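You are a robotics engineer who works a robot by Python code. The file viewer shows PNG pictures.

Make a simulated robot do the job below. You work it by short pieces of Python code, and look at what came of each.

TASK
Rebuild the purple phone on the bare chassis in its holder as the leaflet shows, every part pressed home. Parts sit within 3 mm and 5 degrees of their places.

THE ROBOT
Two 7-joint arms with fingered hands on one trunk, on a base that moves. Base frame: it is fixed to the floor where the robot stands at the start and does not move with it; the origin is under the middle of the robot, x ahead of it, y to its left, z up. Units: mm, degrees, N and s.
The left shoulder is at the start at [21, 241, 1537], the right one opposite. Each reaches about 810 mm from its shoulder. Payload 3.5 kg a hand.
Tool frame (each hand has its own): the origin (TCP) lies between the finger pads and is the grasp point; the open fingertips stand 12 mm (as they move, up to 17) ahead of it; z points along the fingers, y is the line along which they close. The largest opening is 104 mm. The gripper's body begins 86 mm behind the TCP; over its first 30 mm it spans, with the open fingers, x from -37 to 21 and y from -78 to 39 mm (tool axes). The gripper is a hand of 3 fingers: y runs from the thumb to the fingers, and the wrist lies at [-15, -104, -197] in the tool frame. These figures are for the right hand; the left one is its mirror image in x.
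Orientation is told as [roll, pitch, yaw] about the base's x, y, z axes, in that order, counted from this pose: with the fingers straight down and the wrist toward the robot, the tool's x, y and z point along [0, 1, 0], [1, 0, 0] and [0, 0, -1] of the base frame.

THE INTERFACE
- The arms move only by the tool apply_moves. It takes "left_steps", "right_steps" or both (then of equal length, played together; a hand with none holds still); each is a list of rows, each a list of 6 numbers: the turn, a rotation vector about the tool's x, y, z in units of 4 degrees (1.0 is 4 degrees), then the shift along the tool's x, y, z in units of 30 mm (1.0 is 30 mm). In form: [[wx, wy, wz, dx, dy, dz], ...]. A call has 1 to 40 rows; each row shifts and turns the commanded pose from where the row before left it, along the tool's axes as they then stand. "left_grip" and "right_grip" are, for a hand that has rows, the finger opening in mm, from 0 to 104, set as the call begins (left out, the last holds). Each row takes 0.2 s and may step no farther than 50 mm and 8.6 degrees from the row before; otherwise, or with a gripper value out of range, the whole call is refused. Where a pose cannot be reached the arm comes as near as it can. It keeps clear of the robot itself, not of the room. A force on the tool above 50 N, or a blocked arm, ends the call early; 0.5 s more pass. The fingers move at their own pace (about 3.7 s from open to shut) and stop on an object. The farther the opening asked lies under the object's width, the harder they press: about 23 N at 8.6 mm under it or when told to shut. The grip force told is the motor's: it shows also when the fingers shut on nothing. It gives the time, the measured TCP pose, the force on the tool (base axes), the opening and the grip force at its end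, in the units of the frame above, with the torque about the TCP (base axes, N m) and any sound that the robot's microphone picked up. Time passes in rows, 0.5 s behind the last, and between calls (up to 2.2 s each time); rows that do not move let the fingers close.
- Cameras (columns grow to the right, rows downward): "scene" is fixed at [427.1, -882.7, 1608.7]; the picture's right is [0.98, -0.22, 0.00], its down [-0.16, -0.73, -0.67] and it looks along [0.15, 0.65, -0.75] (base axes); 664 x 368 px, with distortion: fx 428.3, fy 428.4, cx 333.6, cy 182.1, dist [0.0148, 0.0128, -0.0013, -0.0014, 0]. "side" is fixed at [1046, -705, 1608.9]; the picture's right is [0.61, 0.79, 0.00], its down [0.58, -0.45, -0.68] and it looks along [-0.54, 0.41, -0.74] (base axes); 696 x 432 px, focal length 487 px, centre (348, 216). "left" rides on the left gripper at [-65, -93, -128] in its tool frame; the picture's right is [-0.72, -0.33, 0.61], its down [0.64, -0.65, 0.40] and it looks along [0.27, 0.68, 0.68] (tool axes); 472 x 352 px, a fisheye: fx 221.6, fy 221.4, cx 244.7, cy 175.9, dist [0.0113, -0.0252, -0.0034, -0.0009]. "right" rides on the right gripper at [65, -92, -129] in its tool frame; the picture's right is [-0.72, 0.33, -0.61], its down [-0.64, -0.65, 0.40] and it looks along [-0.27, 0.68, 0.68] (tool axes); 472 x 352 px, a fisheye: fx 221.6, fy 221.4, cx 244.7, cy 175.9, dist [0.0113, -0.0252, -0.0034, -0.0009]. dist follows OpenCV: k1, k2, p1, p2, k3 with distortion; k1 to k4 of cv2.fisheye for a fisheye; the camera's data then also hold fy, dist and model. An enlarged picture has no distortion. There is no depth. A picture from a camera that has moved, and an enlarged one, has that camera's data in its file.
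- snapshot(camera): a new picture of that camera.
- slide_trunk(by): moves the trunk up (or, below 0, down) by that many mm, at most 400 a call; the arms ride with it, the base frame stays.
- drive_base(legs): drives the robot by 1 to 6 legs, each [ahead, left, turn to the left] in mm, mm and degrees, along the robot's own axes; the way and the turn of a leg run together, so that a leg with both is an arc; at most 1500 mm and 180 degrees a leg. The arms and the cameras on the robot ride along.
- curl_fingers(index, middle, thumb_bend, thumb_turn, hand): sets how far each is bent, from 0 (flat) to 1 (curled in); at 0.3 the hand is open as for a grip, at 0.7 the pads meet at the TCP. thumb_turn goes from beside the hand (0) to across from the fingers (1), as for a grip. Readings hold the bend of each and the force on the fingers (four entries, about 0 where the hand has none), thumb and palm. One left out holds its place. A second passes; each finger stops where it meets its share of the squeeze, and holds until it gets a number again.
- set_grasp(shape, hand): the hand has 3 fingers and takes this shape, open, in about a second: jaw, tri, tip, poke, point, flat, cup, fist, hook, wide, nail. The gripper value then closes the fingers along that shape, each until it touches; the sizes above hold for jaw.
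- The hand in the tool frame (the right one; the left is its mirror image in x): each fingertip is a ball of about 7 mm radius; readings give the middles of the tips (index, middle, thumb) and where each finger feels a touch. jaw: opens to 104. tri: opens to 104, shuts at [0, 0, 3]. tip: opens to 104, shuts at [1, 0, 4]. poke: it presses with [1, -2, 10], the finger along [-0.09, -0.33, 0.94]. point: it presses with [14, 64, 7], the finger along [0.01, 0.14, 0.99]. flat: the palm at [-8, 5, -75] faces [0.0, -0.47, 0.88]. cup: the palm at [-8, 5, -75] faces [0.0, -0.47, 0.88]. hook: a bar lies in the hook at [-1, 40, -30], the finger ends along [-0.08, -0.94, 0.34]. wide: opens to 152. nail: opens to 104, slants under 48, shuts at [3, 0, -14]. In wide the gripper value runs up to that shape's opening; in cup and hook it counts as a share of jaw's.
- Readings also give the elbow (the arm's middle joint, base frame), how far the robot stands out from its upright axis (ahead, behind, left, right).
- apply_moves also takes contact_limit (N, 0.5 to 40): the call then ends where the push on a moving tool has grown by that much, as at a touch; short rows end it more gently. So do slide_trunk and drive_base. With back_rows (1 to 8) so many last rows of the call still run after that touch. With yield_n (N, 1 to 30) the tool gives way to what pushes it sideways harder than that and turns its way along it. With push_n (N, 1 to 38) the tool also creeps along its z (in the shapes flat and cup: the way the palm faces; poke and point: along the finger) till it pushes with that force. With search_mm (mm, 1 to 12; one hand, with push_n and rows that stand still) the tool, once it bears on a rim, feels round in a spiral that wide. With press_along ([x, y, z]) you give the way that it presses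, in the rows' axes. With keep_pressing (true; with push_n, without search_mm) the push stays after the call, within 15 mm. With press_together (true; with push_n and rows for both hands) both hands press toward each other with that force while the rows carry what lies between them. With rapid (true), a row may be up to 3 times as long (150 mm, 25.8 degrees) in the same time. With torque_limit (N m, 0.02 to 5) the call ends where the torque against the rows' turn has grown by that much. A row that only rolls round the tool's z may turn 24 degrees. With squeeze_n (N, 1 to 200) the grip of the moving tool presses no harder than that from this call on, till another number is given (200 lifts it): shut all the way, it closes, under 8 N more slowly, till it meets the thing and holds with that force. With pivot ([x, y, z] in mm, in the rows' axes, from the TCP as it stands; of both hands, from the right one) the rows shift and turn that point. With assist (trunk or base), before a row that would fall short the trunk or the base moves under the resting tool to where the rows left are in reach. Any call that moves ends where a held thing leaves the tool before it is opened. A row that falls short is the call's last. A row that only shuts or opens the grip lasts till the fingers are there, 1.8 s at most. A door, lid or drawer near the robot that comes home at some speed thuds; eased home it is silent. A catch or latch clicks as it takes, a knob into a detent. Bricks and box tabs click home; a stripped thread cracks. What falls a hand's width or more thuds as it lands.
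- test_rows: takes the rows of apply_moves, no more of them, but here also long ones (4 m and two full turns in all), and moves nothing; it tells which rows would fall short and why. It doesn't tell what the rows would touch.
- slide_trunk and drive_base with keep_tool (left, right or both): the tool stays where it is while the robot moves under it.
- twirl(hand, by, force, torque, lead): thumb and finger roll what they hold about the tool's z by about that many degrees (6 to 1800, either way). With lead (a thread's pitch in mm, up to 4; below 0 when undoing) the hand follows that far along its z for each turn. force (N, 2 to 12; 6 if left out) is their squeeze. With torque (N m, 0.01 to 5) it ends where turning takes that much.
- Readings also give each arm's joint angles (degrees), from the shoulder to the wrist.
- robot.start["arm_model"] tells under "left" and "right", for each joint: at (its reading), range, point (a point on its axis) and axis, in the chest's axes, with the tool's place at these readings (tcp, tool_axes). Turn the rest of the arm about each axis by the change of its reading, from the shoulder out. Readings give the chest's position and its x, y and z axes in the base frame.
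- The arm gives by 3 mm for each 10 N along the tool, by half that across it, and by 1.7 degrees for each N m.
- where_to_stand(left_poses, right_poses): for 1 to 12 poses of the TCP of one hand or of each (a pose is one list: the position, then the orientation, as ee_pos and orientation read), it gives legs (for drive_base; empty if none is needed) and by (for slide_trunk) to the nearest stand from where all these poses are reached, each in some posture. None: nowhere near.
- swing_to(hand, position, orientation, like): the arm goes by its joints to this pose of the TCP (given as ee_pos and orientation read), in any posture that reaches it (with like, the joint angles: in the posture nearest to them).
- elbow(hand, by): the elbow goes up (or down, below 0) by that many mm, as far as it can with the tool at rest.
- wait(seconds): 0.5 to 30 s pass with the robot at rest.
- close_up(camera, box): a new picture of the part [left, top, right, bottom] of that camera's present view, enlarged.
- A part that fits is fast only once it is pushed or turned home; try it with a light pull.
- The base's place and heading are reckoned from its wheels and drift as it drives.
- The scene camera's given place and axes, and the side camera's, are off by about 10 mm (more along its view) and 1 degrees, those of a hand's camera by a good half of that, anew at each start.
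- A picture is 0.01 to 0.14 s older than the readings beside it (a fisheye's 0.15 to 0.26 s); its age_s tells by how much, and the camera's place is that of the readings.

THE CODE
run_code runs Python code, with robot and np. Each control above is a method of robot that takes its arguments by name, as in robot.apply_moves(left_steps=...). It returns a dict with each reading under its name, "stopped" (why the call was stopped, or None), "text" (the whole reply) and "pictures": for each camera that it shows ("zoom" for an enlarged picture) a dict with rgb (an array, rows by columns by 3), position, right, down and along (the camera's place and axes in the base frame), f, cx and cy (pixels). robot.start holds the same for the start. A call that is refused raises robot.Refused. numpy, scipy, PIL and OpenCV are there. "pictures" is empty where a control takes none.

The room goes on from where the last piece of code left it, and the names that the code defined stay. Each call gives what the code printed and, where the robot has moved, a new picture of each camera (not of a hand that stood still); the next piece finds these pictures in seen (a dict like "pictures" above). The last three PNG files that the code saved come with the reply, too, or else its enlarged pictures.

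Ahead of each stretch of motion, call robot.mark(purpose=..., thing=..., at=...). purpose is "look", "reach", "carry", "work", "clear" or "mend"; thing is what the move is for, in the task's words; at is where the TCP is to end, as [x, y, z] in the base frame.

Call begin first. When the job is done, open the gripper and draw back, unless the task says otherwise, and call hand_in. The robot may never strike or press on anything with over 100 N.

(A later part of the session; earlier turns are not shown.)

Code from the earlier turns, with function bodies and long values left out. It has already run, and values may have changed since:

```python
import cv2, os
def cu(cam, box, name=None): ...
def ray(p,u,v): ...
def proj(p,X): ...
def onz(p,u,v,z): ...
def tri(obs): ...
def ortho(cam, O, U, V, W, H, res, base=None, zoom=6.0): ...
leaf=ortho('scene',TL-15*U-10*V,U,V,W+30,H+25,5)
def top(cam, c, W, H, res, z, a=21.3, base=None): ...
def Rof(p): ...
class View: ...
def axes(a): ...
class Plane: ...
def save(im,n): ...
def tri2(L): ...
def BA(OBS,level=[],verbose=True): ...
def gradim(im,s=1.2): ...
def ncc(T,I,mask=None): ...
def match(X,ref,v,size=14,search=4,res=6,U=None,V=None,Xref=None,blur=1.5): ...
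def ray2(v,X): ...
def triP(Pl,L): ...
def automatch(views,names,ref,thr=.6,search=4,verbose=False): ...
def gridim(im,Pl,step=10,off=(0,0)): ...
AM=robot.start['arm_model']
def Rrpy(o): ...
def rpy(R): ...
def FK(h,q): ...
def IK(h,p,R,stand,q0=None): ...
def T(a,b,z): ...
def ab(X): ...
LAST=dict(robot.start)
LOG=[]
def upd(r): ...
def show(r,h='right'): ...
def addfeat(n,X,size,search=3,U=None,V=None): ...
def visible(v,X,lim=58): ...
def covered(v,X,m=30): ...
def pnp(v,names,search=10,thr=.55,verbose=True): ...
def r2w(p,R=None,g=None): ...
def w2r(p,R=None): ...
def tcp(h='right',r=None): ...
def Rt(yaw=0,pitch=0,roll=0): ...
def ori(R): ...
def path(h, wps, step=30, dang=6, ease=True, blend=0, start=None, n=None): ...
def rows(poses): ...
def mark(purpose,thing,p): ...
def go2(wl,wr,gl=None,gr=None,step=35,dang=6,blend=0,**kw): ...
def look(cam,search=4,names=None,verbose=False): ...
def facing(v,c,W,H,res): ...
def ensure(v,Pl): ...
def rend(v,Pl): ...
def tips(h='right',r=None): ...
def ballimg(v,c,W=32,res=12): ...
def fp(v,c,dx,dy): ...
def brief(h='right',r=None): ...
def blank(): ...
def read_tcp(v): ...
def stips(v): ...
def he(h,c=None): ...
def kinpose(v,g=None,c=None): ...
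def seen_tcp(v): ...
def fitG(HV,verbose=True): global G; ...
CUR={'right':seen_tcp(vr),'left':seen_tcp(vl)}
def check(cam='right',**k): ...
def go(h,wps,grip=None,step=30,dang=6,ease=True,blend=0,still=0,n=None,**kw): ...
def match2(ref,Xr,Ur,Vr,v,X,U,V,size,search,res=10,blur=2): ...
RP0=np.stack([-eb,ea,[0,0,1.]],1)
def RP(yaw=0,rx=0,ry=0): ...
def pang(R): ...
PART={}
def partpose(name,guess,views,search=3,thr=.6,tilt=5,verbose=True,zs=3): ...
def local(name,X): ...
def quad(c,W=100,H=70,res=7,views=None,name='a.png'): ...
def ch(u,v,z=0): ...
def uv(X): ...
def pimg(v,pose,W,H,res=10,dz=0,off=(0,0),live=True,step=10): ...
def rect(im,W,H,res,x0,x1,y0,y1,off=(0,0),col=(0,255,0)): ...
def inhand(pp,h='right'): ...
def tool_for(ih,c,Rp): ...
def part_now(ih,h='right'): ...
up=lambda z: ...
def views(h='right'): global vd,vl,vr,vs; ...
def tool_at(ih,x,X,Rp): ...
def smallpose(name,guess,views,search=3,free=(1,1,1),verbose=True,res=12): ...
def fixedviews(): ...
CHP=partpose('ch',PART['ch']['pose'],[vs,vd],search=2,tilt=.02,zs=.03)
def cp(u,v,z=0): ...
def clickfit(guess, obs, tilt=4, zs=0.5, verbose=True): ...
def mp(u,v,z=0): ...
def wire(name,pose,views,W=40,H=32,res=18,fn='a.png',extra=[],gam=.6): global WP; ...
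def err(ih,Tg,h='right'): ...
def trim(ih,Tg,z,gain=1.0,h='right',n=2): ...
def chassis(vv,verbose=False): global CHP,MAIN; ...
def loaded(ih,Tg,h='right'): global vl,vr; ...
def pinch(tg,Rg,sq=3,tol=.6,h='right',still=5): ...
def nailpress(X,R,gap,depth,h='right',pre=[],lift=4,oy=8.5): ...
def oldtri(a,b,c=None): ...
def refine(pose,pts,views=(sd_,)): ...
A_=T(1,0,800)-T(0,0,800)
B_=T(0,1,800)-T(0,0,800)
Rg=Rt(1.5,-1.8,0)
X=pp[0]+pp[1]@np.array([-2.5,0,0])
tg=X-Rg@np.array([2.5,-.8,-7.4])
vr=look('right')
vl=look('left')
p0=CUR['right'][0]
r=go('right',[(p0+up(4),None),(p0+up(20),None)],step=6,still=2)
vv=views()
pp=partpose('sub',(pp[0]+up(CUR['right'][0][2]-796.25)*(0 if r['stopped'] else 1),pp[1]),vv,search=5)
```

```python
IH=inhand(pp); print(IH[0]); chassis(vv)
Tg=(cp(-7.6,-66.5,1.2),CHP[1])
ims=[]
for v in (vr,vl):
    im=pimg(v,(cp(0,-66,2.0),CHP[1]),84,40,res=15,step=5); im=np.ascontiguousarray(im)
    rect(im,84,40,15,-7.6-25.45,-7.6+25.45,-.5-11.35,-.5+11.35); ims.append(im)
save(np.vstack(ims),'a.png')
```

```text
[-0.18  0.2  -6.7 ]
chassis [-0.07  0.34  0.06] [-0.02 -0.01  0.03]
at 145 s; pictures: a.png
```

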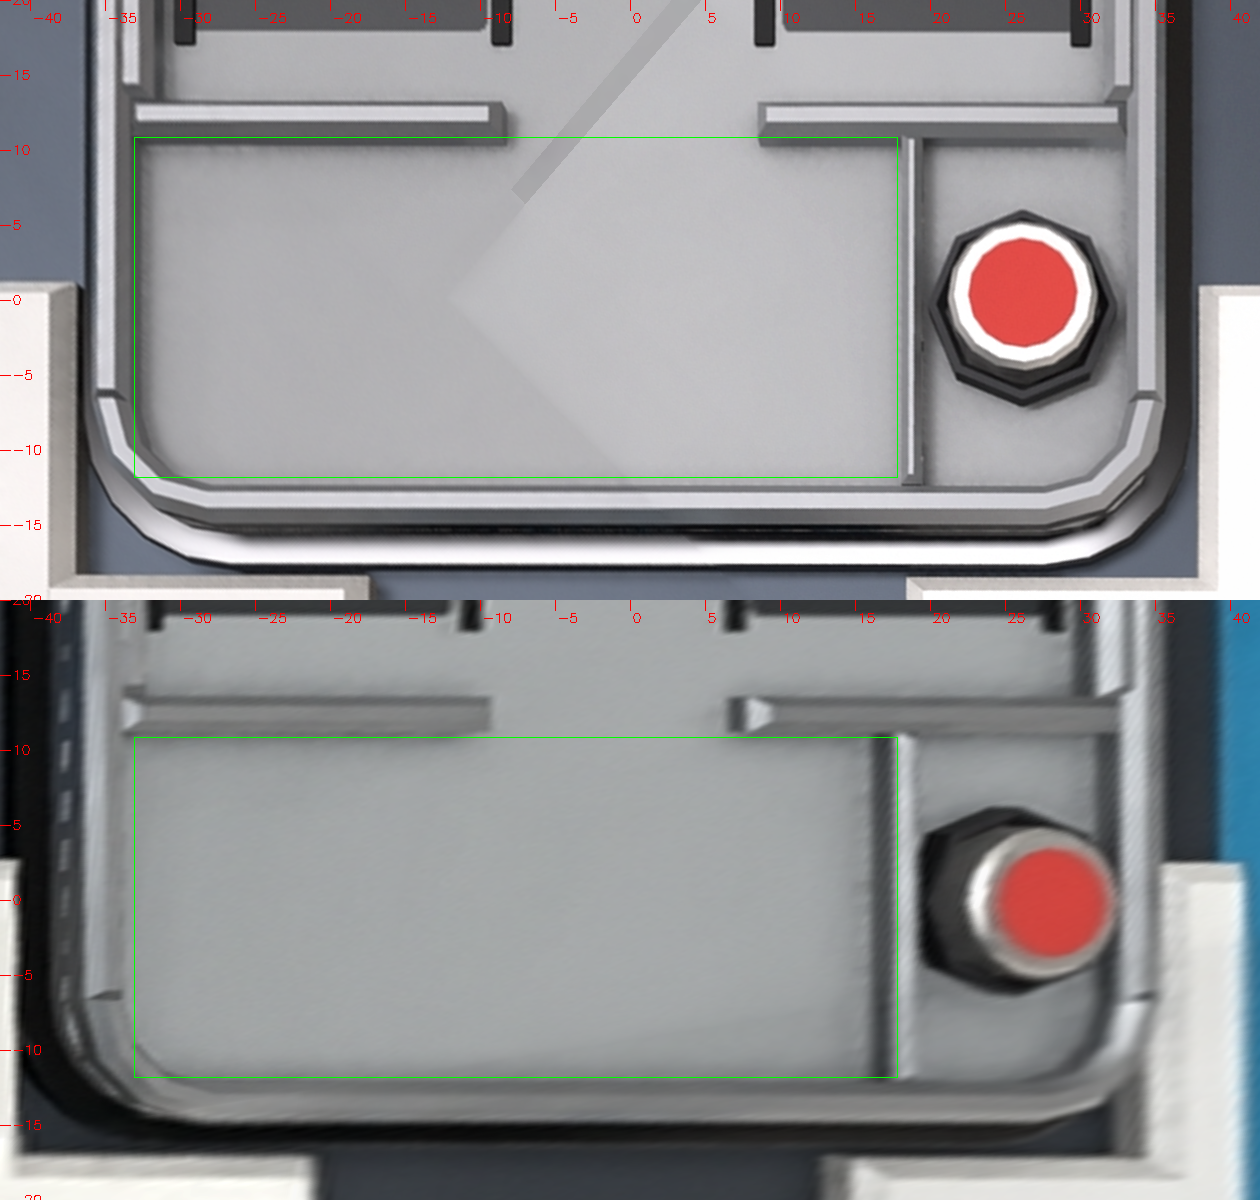

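```python
Tg=(cp(-7.65,-66.6,1.2),CHP[1])
pt,Rt_=tool_for(IH,*Tg); print(ab(pt),ori(Rt_))
mark('carry','sub-board',pt)
p0=CUR['right'][0]
r=go('right',[(p0+up(11)+B_*6,None),(pt+up(15)-B_*6,Rt_),(pt+up(5.5),Rt_)],step=18,dang=3,blend=5,still=2)
vv=views(); pp=partpose('sub',part_now(IH),vv,search=3); IH=inhand(pp); print(IH[0]); chassis(vv); Tg=(cp(-7.65,-66.6,1.2),CHP[1]); err(IH,Tg)
wire('sub',pp,vv,W=80,H=60,res=8,extra=[Tg])
```

```text
[ 364.43 -490.47  810.13] [ 1.51 -2.25 -5.07]
right t 148.1 ab [ 363.95 -490.79  814.93] ori [ 1.   -1.99 -4.98] F [-0.29 -0.75 -0.6 ] gap 15.6 gf 3.3 ff [2.5, 0.0, 0.1, 0.1, 2.5, 0.1] 
   tips [[3.7, 14.2, -14.1], [-8.9, -3.1, -54.2], [2.1, -17.6, -14.8]] stop None {'left_mean force': [-0.05, 0.07, -0.13], 'right_mean force': [0.29, -0.08, -0.26], 'right_touch': [[1.0, 9.2, -7.8], None, [-1.6, -11.2, -8.5]]}
right pnp n 25 seen-kin [0.01 0.11 0.12] [ 0.01 -0.12 -0.14]
 seen tcp [ 363.94 -490.63  815.  ] [ 1.02 -2.11 -5.12] expected [ 364.43 -490.47  815.63] [ 1.51 -2.25 -5.07] tips [[377.86, -488.42, 829.67], [346.04, -487.19, 829.17]]
left pnp n 21 seen-kin [ 1.16 -1.28 -0.03] [0.08 0.08 0.  ]
sub at [ 363.7  -490.68  821.91] angles [-0.35 -0.39  0.13] [(0, 'ri', 0.99, 0.09), (0, 'le', 0.98, 0.05), (1, 'ri', 0.99, 0.09), (1, 'le', 0.96, 0.06), (2, 'ri', 0.79, 0.09), (2, 'le', 0.97, 0.07), (2, 'sc', 0.76, 0.07), (3, 'ri', 0.97, 0.05), (3, 'le', 0.83, 0.05), (3, 'sc', 0.85, 0.1), (3, 'si', 0.91, 0.06), (4, 'ri', 0.99, 0.11), (4, 'le', 0.96, 0.09), (4, 'sc', 0.96, 0.04), (5, 'ri', 0.99, 0.08), (5, 'le', 0.97, 0.05), (6, 'le', 0.86, 0.18), (6, 'sc', 0.84, 0.11), (6, 'si', 0.97, 0.02)]
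[ 0.05  0.01 -6.92]
chassis [-0.03  0.35  0.07] [-0.02 -0.01  0.06]
  off (u,v,z) [-0.21 -0.66  5.08] ang [-0.35 -0.39  0.13]
at 148 s; pictures: scene, right, side, a.png
```

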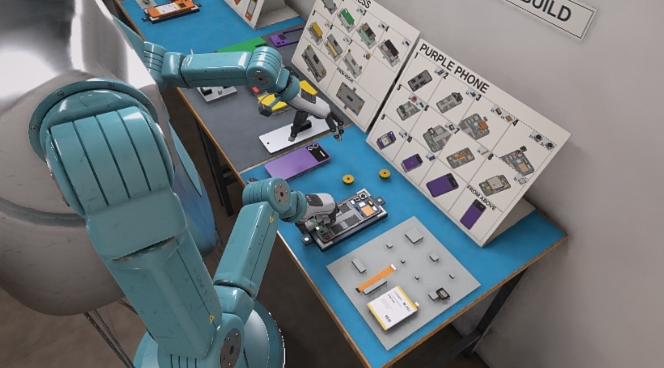

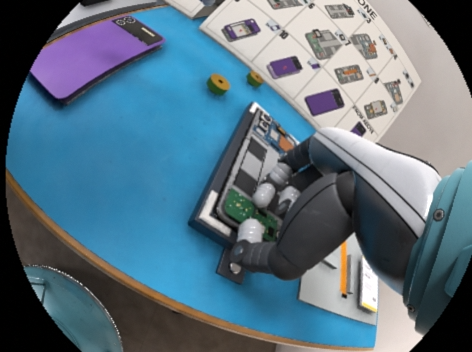

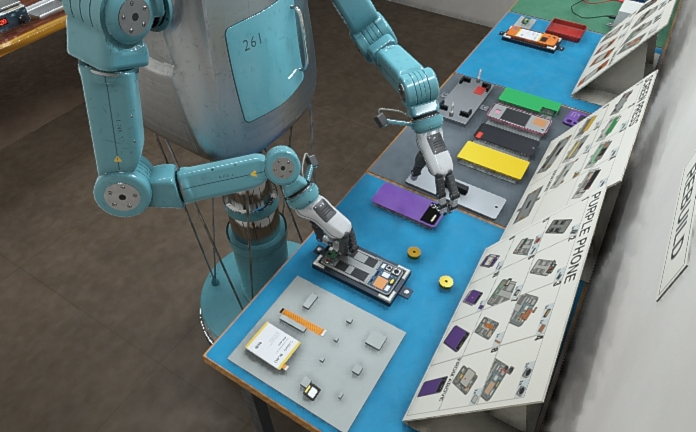

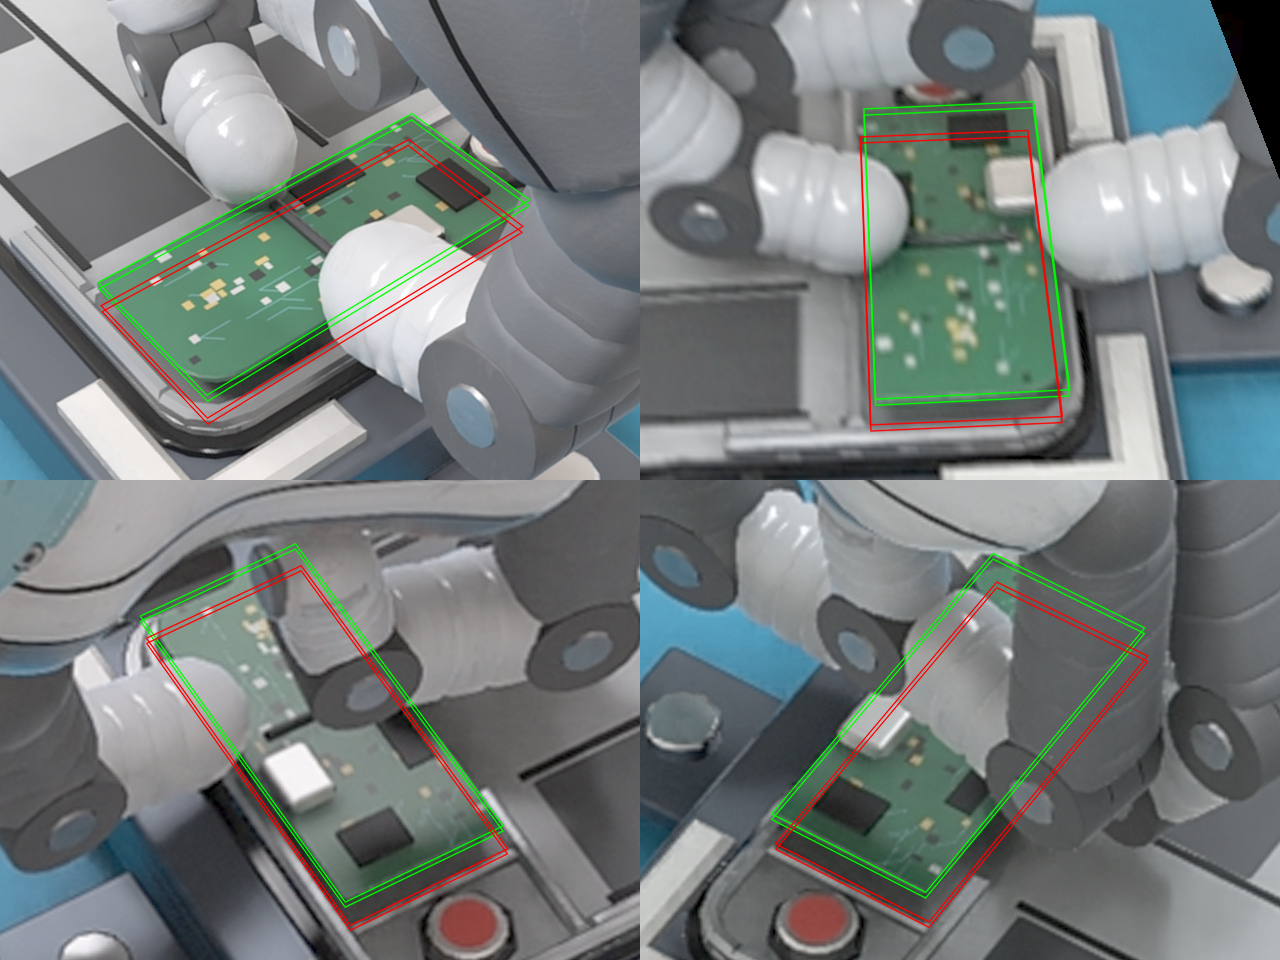

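```python
v=trim(IH,Tg,2.3)
vl=look('left'); pp=partpose('sub',part_now(IH),[v,vl],search=2,verbose=False); print(RP0.T@(pp[0]-Tg[0]),pang(pp[1])); blank()
```

```text
right t 149.0 ab [ 364.4  -490.75  812.23] ori [ 1.1  -1.99 -4.98] F [ 0.49 -0.94 -0.6 ] gap 15.6 gf 2.2 ff [2.5, 0.0, 0.0, 0.0, 2.5, 0.1] 
   tips [[3.7, 14.2, -14.1], [-8.9, -3.1, -54.2], [2.1, -17.6, -14.8]] stop None {'left_mean force': [0.11, 0.0, -0.17], 'right_mean force': [-0.6, -0.22, 0.39], 'right_touch': [[0.7, 8.9, -8.0], None, [-1.3, -11.1, -8.5]]}
right pnp n 25 seen-kin [ 0.29 -0.27  0.6 ] [-0.04 -0.12 -0.11]
 seen tcp [ 364.68 -490.99  812.79] [ 1.07 -2.11 -5.09] expected [ 364.6  -490.85  812.22] [ 1.02 -2.11 -5.12] tips [[378.6, -488.78, 827.47], [346.78, -487.57, 826.97]]
  off (u,v,z) [0.15 0.08 2.88] ang [-0.34 -0.34  0.16]
left pnp n 21 seen-kin [ 1.21 -1.26 -0.07] [0.08 0.08 0.  ]
[0.22 0.2  2.72] [-0.24 -0.28  0.16]
at 149 s; pictures: scene, side, a.png
```

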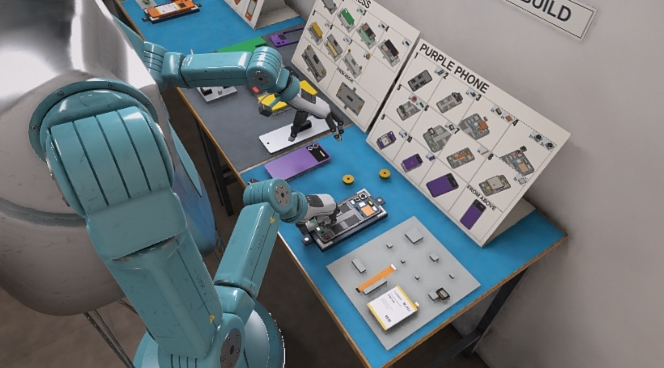

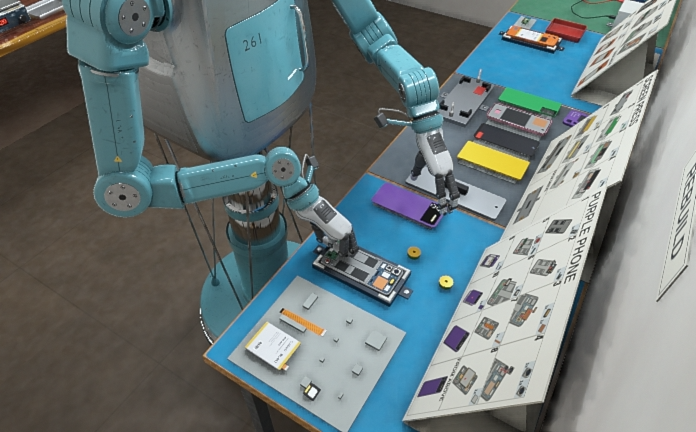

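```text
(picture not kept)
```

```python
r=go('right',[(CUR['right'][0]-up(1.1),None)],n=1)
r=go('right',[],grip=22,still=2)
vr=look('right'); vl=look('left'); chassis([vr,vl]); Tg=(cp(-7.65,-66.6,1.2),CHP[1])
pp=partpose('sub',(Tg[0]+up(1.5),Tg[1]),[vr,vl],search=2,verbose=False); print(RP0.T@(pp[0]-Tg[0]),pang(pp[1]))
quad(Tg[0],70,50,9,views=[vr,vl])
```

```text
right t 149.4 ab [ 364.96 -490.96  812.53] ori [ 1.1  -2.09 -5.08] F [-0.    0.54 -0.7 ] gap 15.6 gf 2.7 ff [2.5, 0.0, 0.0, 0.0, 2.6, 0.1] 
   tips [[3.7, 14.2, -14.1], [-8.9, -3.1, -54.2], [2.1, -17.6, -14.8]] stop None {'right_touch': [[0.9, 9.7, -7.4], None, [-0.6, -10.7, -7.6]]}
right t 150.7 ab [ 364.9  -490.83  812.53] ori [ 1.1  -1.89 -5.08] F [0.87 0.3  0.5 ] gap 22.2 gf 0.0 ff [0.1, 0.0, 0.0, 0.1, 0.0, 0.0] 
   tips [[3.1, 18.0, -14.4], [-9.1, -4.5, -47.3], [2.9, -18.8, -15.0]] stop None {'left_mean force': [0.22, 0.18, 0.05], 'right_mean force': [-0.02, 0.16, -0.05]}
right pnp n 25 seen-kin [-0.23 -0.17 -0.61] [-0.03 -0.24 -0.  ]
left pnp n 21 seen-kin [ 1.19 -1.26 -0.07] [0.08 0.08 0.  ]
chassis [-0.    0.4   0.07] [-0.02 -0.01  0.  ]
[ 0.23 -0.12  0.95] [ 0.69  0.19 -0.49]
at 151 s; pictures: scene, right, side, a.png
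```

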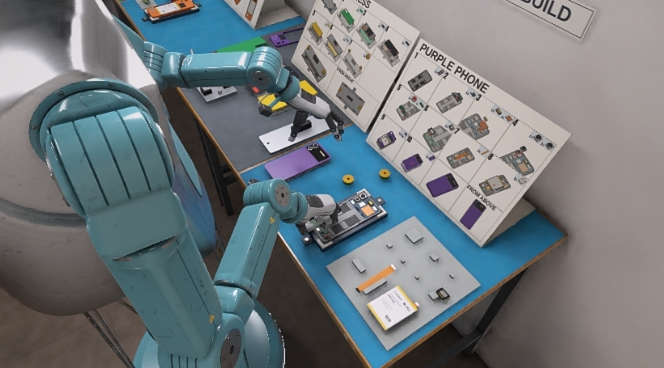

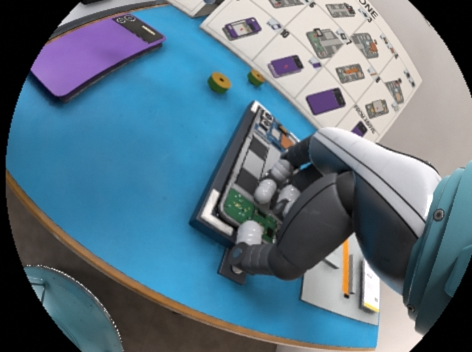

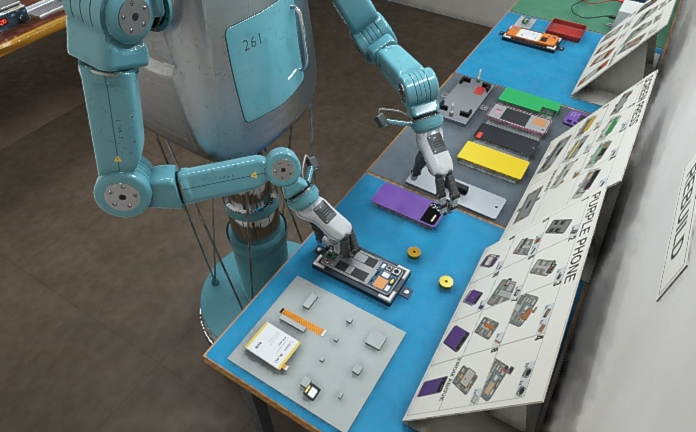

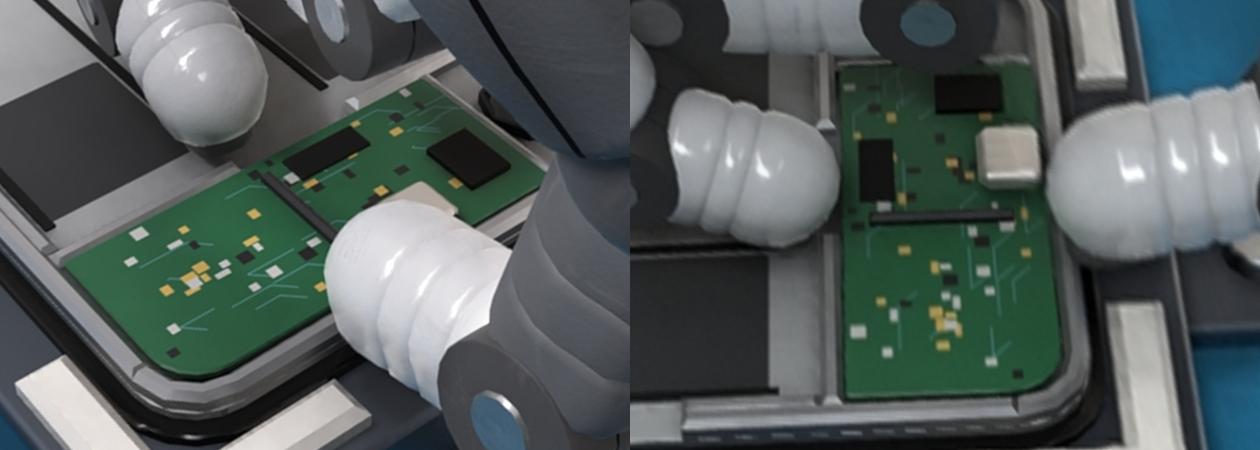

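```python
CUR['right']=seen_tcp(vr); p0=CUR['right'][0]
X=pp[0]+pp[1]@np.array([-5.5,0,0])
r=nailpress(X,Rt(-4,7,0),22,5,pre=[(p0+up(4),None)])
for q in LOG[-2:]: print(q.get('heard'))
vr=look('right'); vl=look('left'); chassis([vr,vl]); Tg=(cp(-7.65,-66.6,1.2),CHP[1])
pp=partpose('sub',(Tg[0]+up(.5),Tg[1]),[vr,vl],search=2,verbose=False); print(RP0.T@(pp[0]-Tg[0]),pang(pp[1]))
quad(Tg[0],70,50,9,views=[vr,vl])
```

```text
right t 152.4 ab [ 346.58 -487.55  815.43] ori [ 0.3   7.21 -3.78] F [-0.48 -0.13  0.1 ] gap 22.2 gf 0.1 ff [0.0, 0.1, 0.0, 0.0, 0.1, 0.0] 
   tips [[3.1, 18.0, -14.4], [-9.2, -3.4, -47.1], [2.9, -18.8, -15.0]] stop None {}
right t 153.5 ab [ 345.86 -486.64  811.93] ori [ 0.4   6.71 -3.78] F [1.3  1.96 7.7 ] gap 22.3 gf 0.0 ff [7.8, 0.0, 0.0, 0.0, 0.0, 0.0] 
   tips [[3.3, 16.0, -14.7], [-9.2, -3.4, -47.1], [2.9, -18.8, -15.0]] stop None {'right_touch': [[-2.7, 19.9, -9.0], None, None], 'heard': 'snap'}
None
snap
right pnp n 23 seen-kin [-0.44 -0.19  0.01] [-0.05 -0.05 -0.14]
left pnp n 21 seen-kin [ 1.19 -1.29 -0.02] [0.08 0.06 0.01]
chassis [-0.09 -0.37  0.07] [-0.02 -0.01  0.1 ]
[ 0.09 -0.   -0.26] [ 0.53  0.12 -0.5 ]
at 154 s; pictures: scene, right, side, a.png
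```

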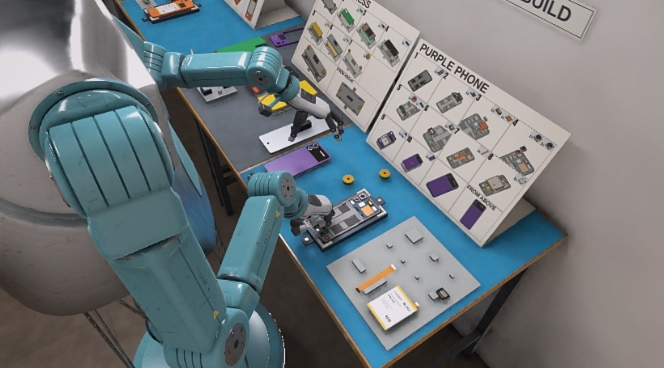

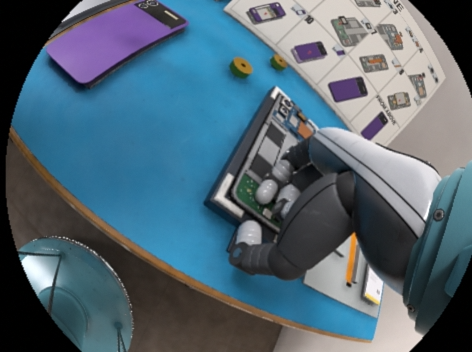

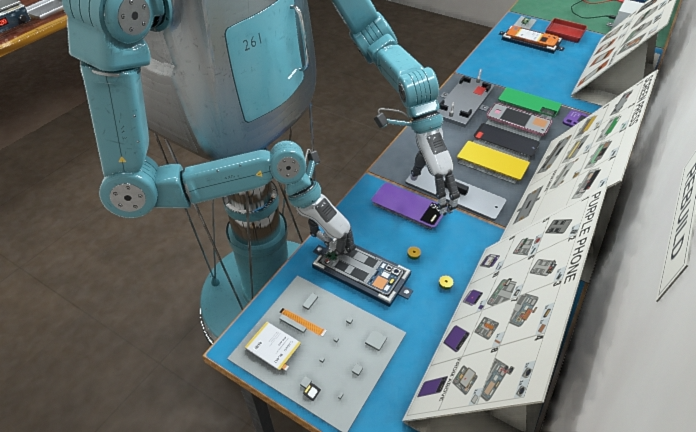

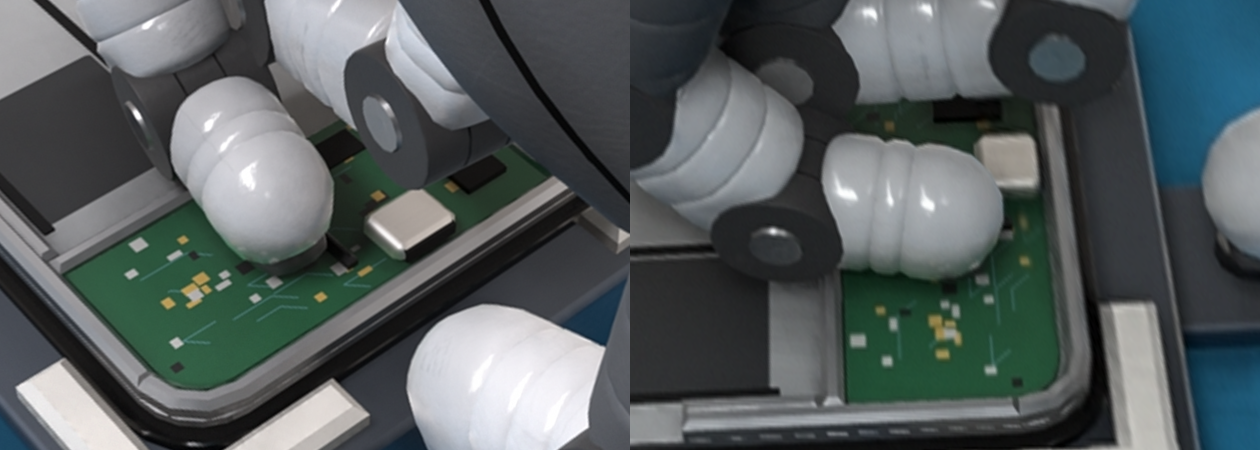

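```python
SREL=(CHP[1].T@(pp[0]-CHP[0]),CHP[1].T@pp[1])
vs=View('scene'); vd=View('side')
c=T(491,-767,808.5)
quad(c,60,45,12,views=[vs,vd],name='a.png')
g=(c,RP(0,-20,0))
save(np.hstack([pimg(v,g,44,44,res=16,step=5) for v in (vs,vd)]),'b.png')
print(leaf.shape); save(leaf,'c.png')
```

```text
(1678, 2306, 3)
at 154 s; pictures: a.png, b.png
```

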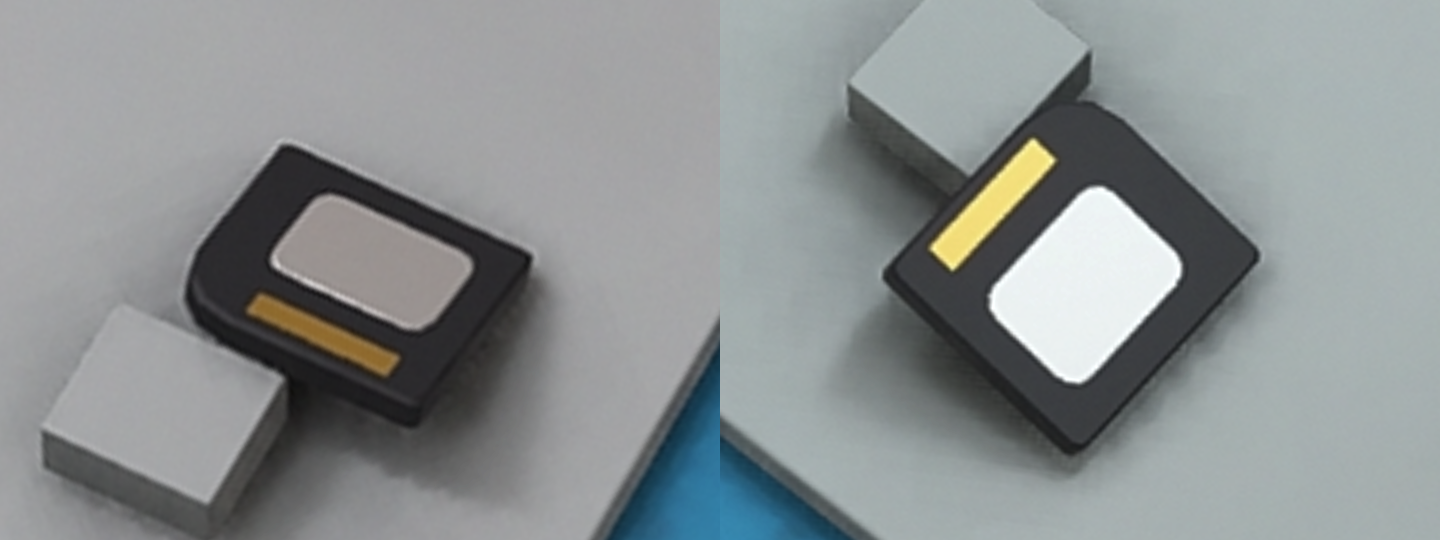

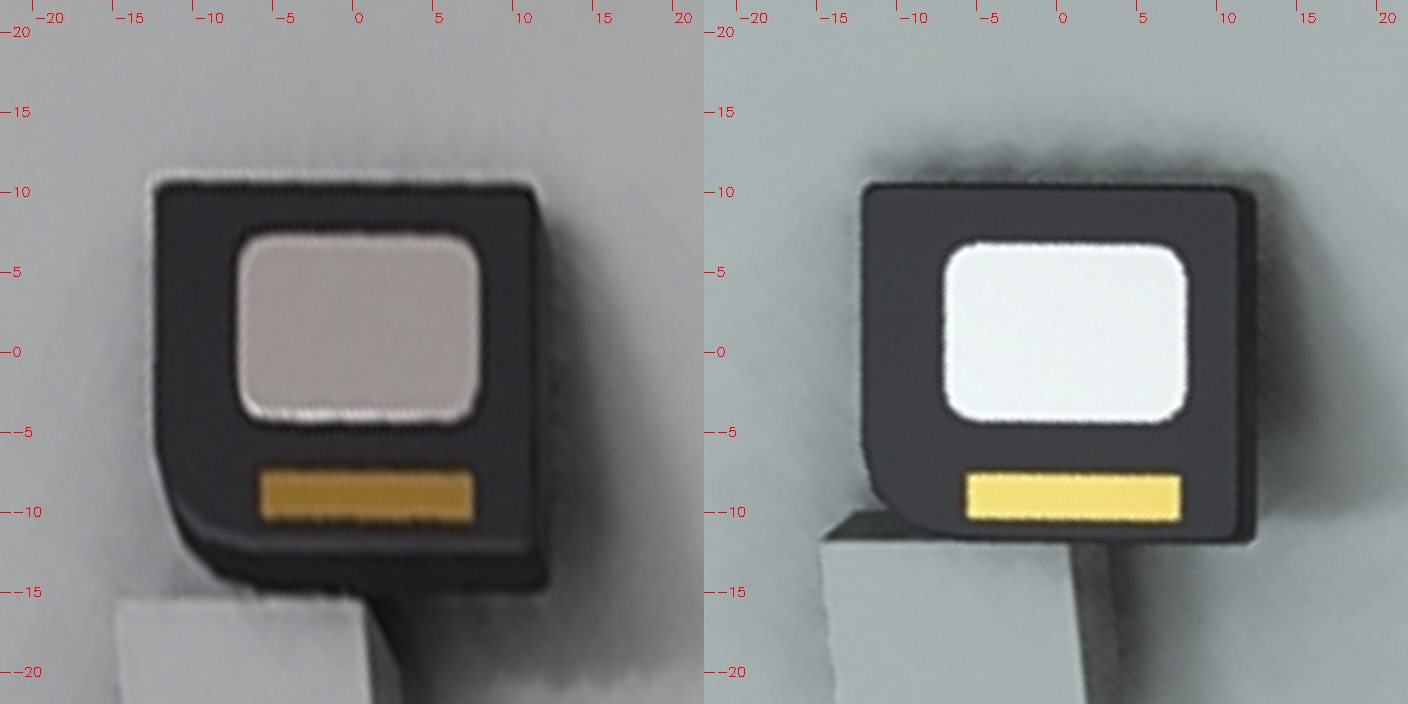

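```python
save(cv2.resize(leaf,None,fx=.7,fy=.7,interpolation=cv2.INTER_AREA),'a.png')
```

```text
at 154 s; pictures: a.png
```

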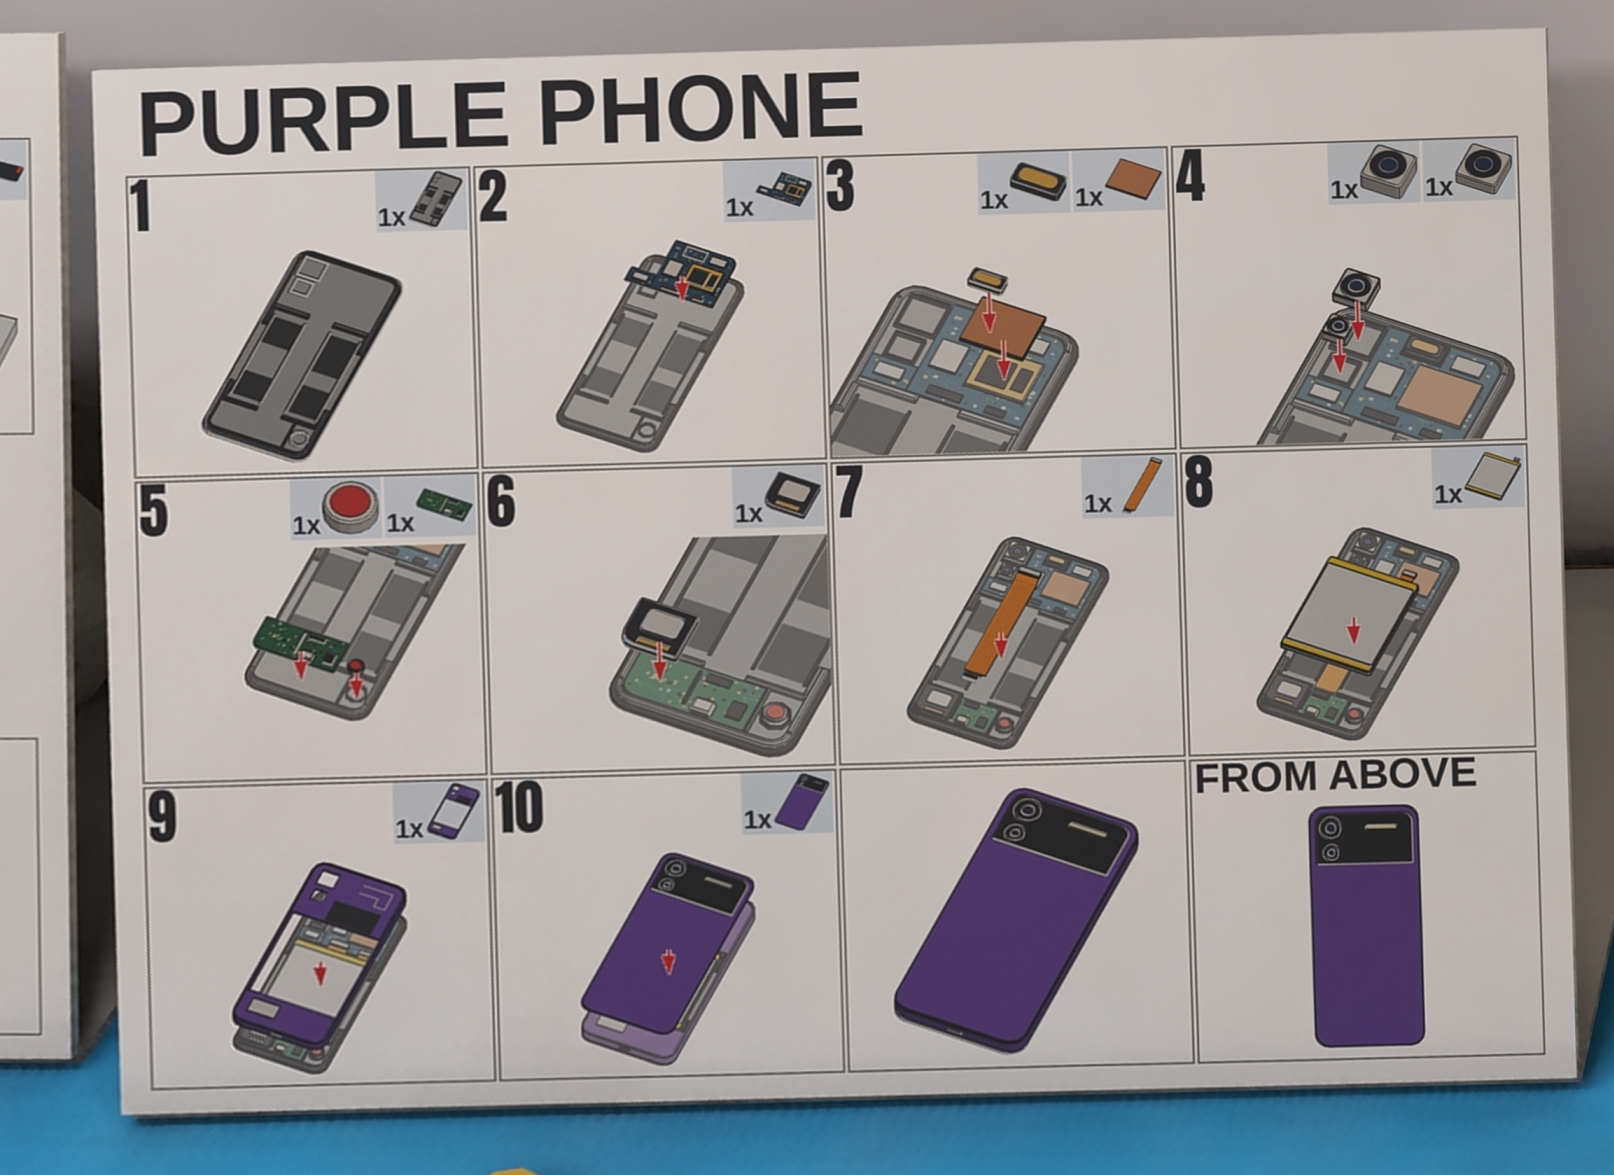

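```python
Rs=RP(0,-20,0); cs=c+Rs@np.array([-.35,-.75,0])
print(PART['sub'].keys(),PART['sub']['pts'])
PART['spk']=dict(pose=(cs,Rs),dim=(23.7,22.5,3),size=(22,21),pts=[((-6.3,7.4,.1),6),((8,7.4,.1),6),((-6.3,-3,.1),6),((8,-3,.1),6),((-5,-8.3,0),5),((7.7,-8.3,0),5)],ref={'scene':vs,'side':vd,'right':vs,'left':vs})
print(LAST['robot x, y, heading'],LAST['chest position'])
stand=list(LAST['robot x, y, heading'])+[LAST['chest position'][2]]
q0=LAST['right_joint angles']; print(AM['right']['range'])
def tilt(Rp,yaw): return Rp@RP0.T@Rt(yaw)
for nm,p,R in [('spk0',cs-up(8),tilt(Rs,0)),('spk90',cs-up(8),tilt(Rs,87)),('pl90',cp(-21,-66,-4),Rt(87)),('flex',T(420,-662,796),Rt(87)),('flexpl',cp(0,10,-6),Rt(87)),('bat',T(383,-734,806),Rt(88))]:
    q,e,el=IK('right',w2r(p),R,stand,q0); print(nm,q.round(0),round(e,2),ab(el))
print(ab(CUR['left'][0]))
```

```text
dict_keys(['pose', 'dim', 'pts', 'ref']) [(array([-16.,   1.,   0.]), 9), (array([-16.,   8.,   0.]), 6), (array([-9., -6.,  0.]), 8), (array([20.,  7.,  0.]), 7), (array([-21.,  -4.,   0.]), 5), (array([-6.5,  3.5,  0. ]), 6), (array([11.,  0.,  0.]), 5)]
[150.1, -344.0, 20.8] [173.2, -337.6, 1308.2]
[[-66.0, 170.0], [-23.0, 147.0], [-147.0, 147.0], [2.0, 144.0], [-164.0, 164.0], [-115.0, 115.0], [-172.0, 172.0]]
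spk0 [ 29.  31. -20.  57.  38. -64.  -3.] 0.01 [[  37.87 -548.73 1308.2 ]
 [  37.29 -615.73 1308.2 ]
 [  73.93 -663.11 1240.33]
 [ 185.76 -765.2  1090.53]
 [ 268.93 -786.33 1053.2 ]
 [ 455.53 -794.84 1022.16]
 [ 471.59 -794.83  969.6 ]]
spk90 [  52.   25.  -20.   11.   61.  -82. -111.] 55.71 [[  37.87 -548.73 1308.2 ]
 [  37.29 -615.73 1308.2 ]
 [ 102.01 -654.5  1258.18]
 [ 272.9  -735.86 1160.48]
 [ 332.05 -778.95 1102.15]
 [ 490.67 -846.8  1024.11]
 [ 488.26 -819.64  976.39]]
pl90 [ 16.  26. -38.  90.  62. -67. -61.] 0.01 [[  37.87 -548.73 1308.2 ]
 [  37.29 -615.73 1308.2 ]
 [  58.94 -656.11 1230.13]
 [ 133.62 -734.41 1046.66]
 [ 214.95 -698.25 1017.75]
 [ 372.96 -594.27 1009.2 ]
 [ 374.68 -561.23  965.3 ]]
flex [ 21.  29. -16.  62.  71. -81. -95.] 0.01 [[  37.87 -548.73 1308.2 ]
 [  37.29 -615.73 1308.2 ]
 [  65.33 -660.01 1234.4 ]
 [ 158.13 -756.54 1068.75]
 [ 240.72 -774.39 1028.52]
 [ 426.75 -779.33  993.57]
 [ 428.48 -746.3   949.68]]
flexpl [ 26.  18. -31.  69.  63. -73. -74.] 0.01 [[  37.87 -548.73 1308.2 ]
 [  37.29 -615.73 1308.2 ]
 [  74.34 -644.1  1230.64]
 [ 185.27 -696.4  1056.49]
 [ 271.2  -679.7  1023.39]
 [ 448.76 -615.96 1007.19]
 [ 450.49 -582.93  963.3 ]]
bat [  15.   37.  -10.   64.   76.  -85. -102.] 0.01 [[  37.87 -548.73 1308.2 ]
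 [  37.29 -615.73 1308.2 ]
 [  55.95 -670.21 1238.36]
 [ 127.79 -793.31 1080.07]
 [ 207.14 -823.4  1040.63]
 [ 390.8  -850.74 1003.56]
 [ 391.95 -817.68  959.67]]
[ 480.55 -293.75  880.93]
at 154 s; pictures: none, as the robot has not moved
```

```python
cf=T(397,-662,802.4)
ims=[np.rot90(pimg(v,(cf,RP(0)),36,112,res=13,step=5),-1) for v in (vs,vd)]
save(np.vstack(ims),'a.png')
ims=[rend(v,facing(v,T(a,-662,803.5),36,26,13)) for a in (441,353) for v in (vl,vs,vd)]
save(np.vstack([np.hstack(ims[:3]),np.hstack(ims[3:])]),'b.png')
```

```text
at 154 s; pictures: a.png, b.png
```

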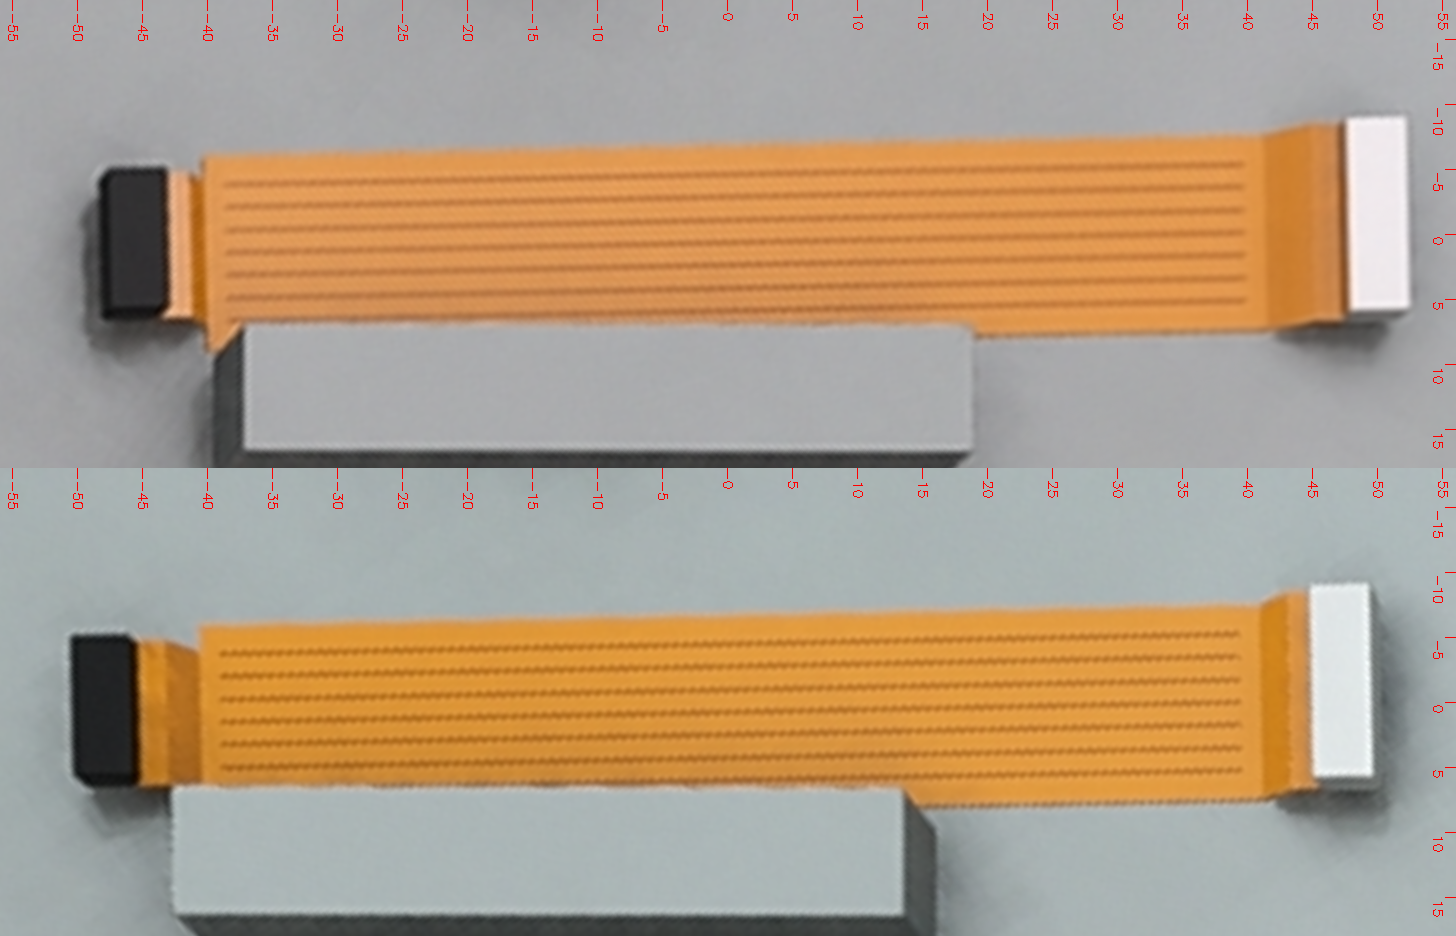

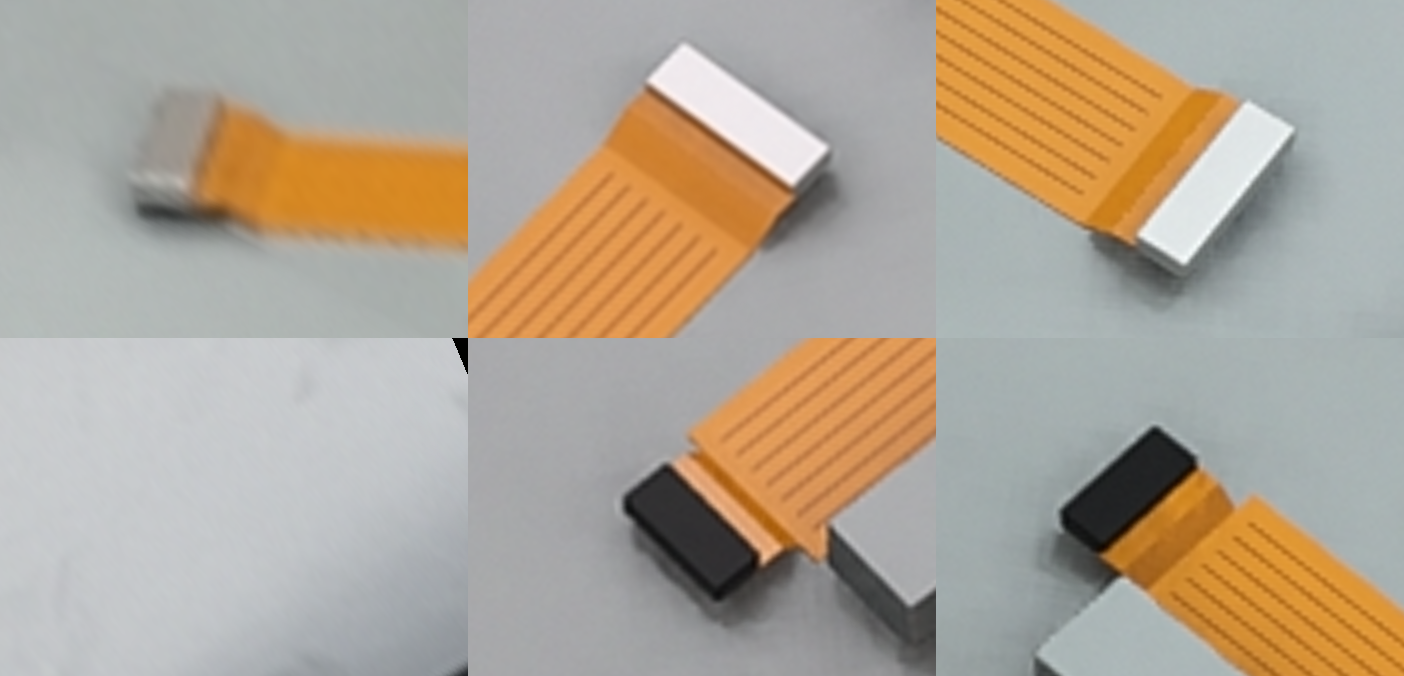

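```python
ims=[pimg(v,(T(470,-720,z),RP(0)),160,230,res=4) for v,z in((vs,809.5),(vd,809.5))]
save(np.hstack(ims),'a.png')
```

```text
at 154 s; pictures: a.png
```

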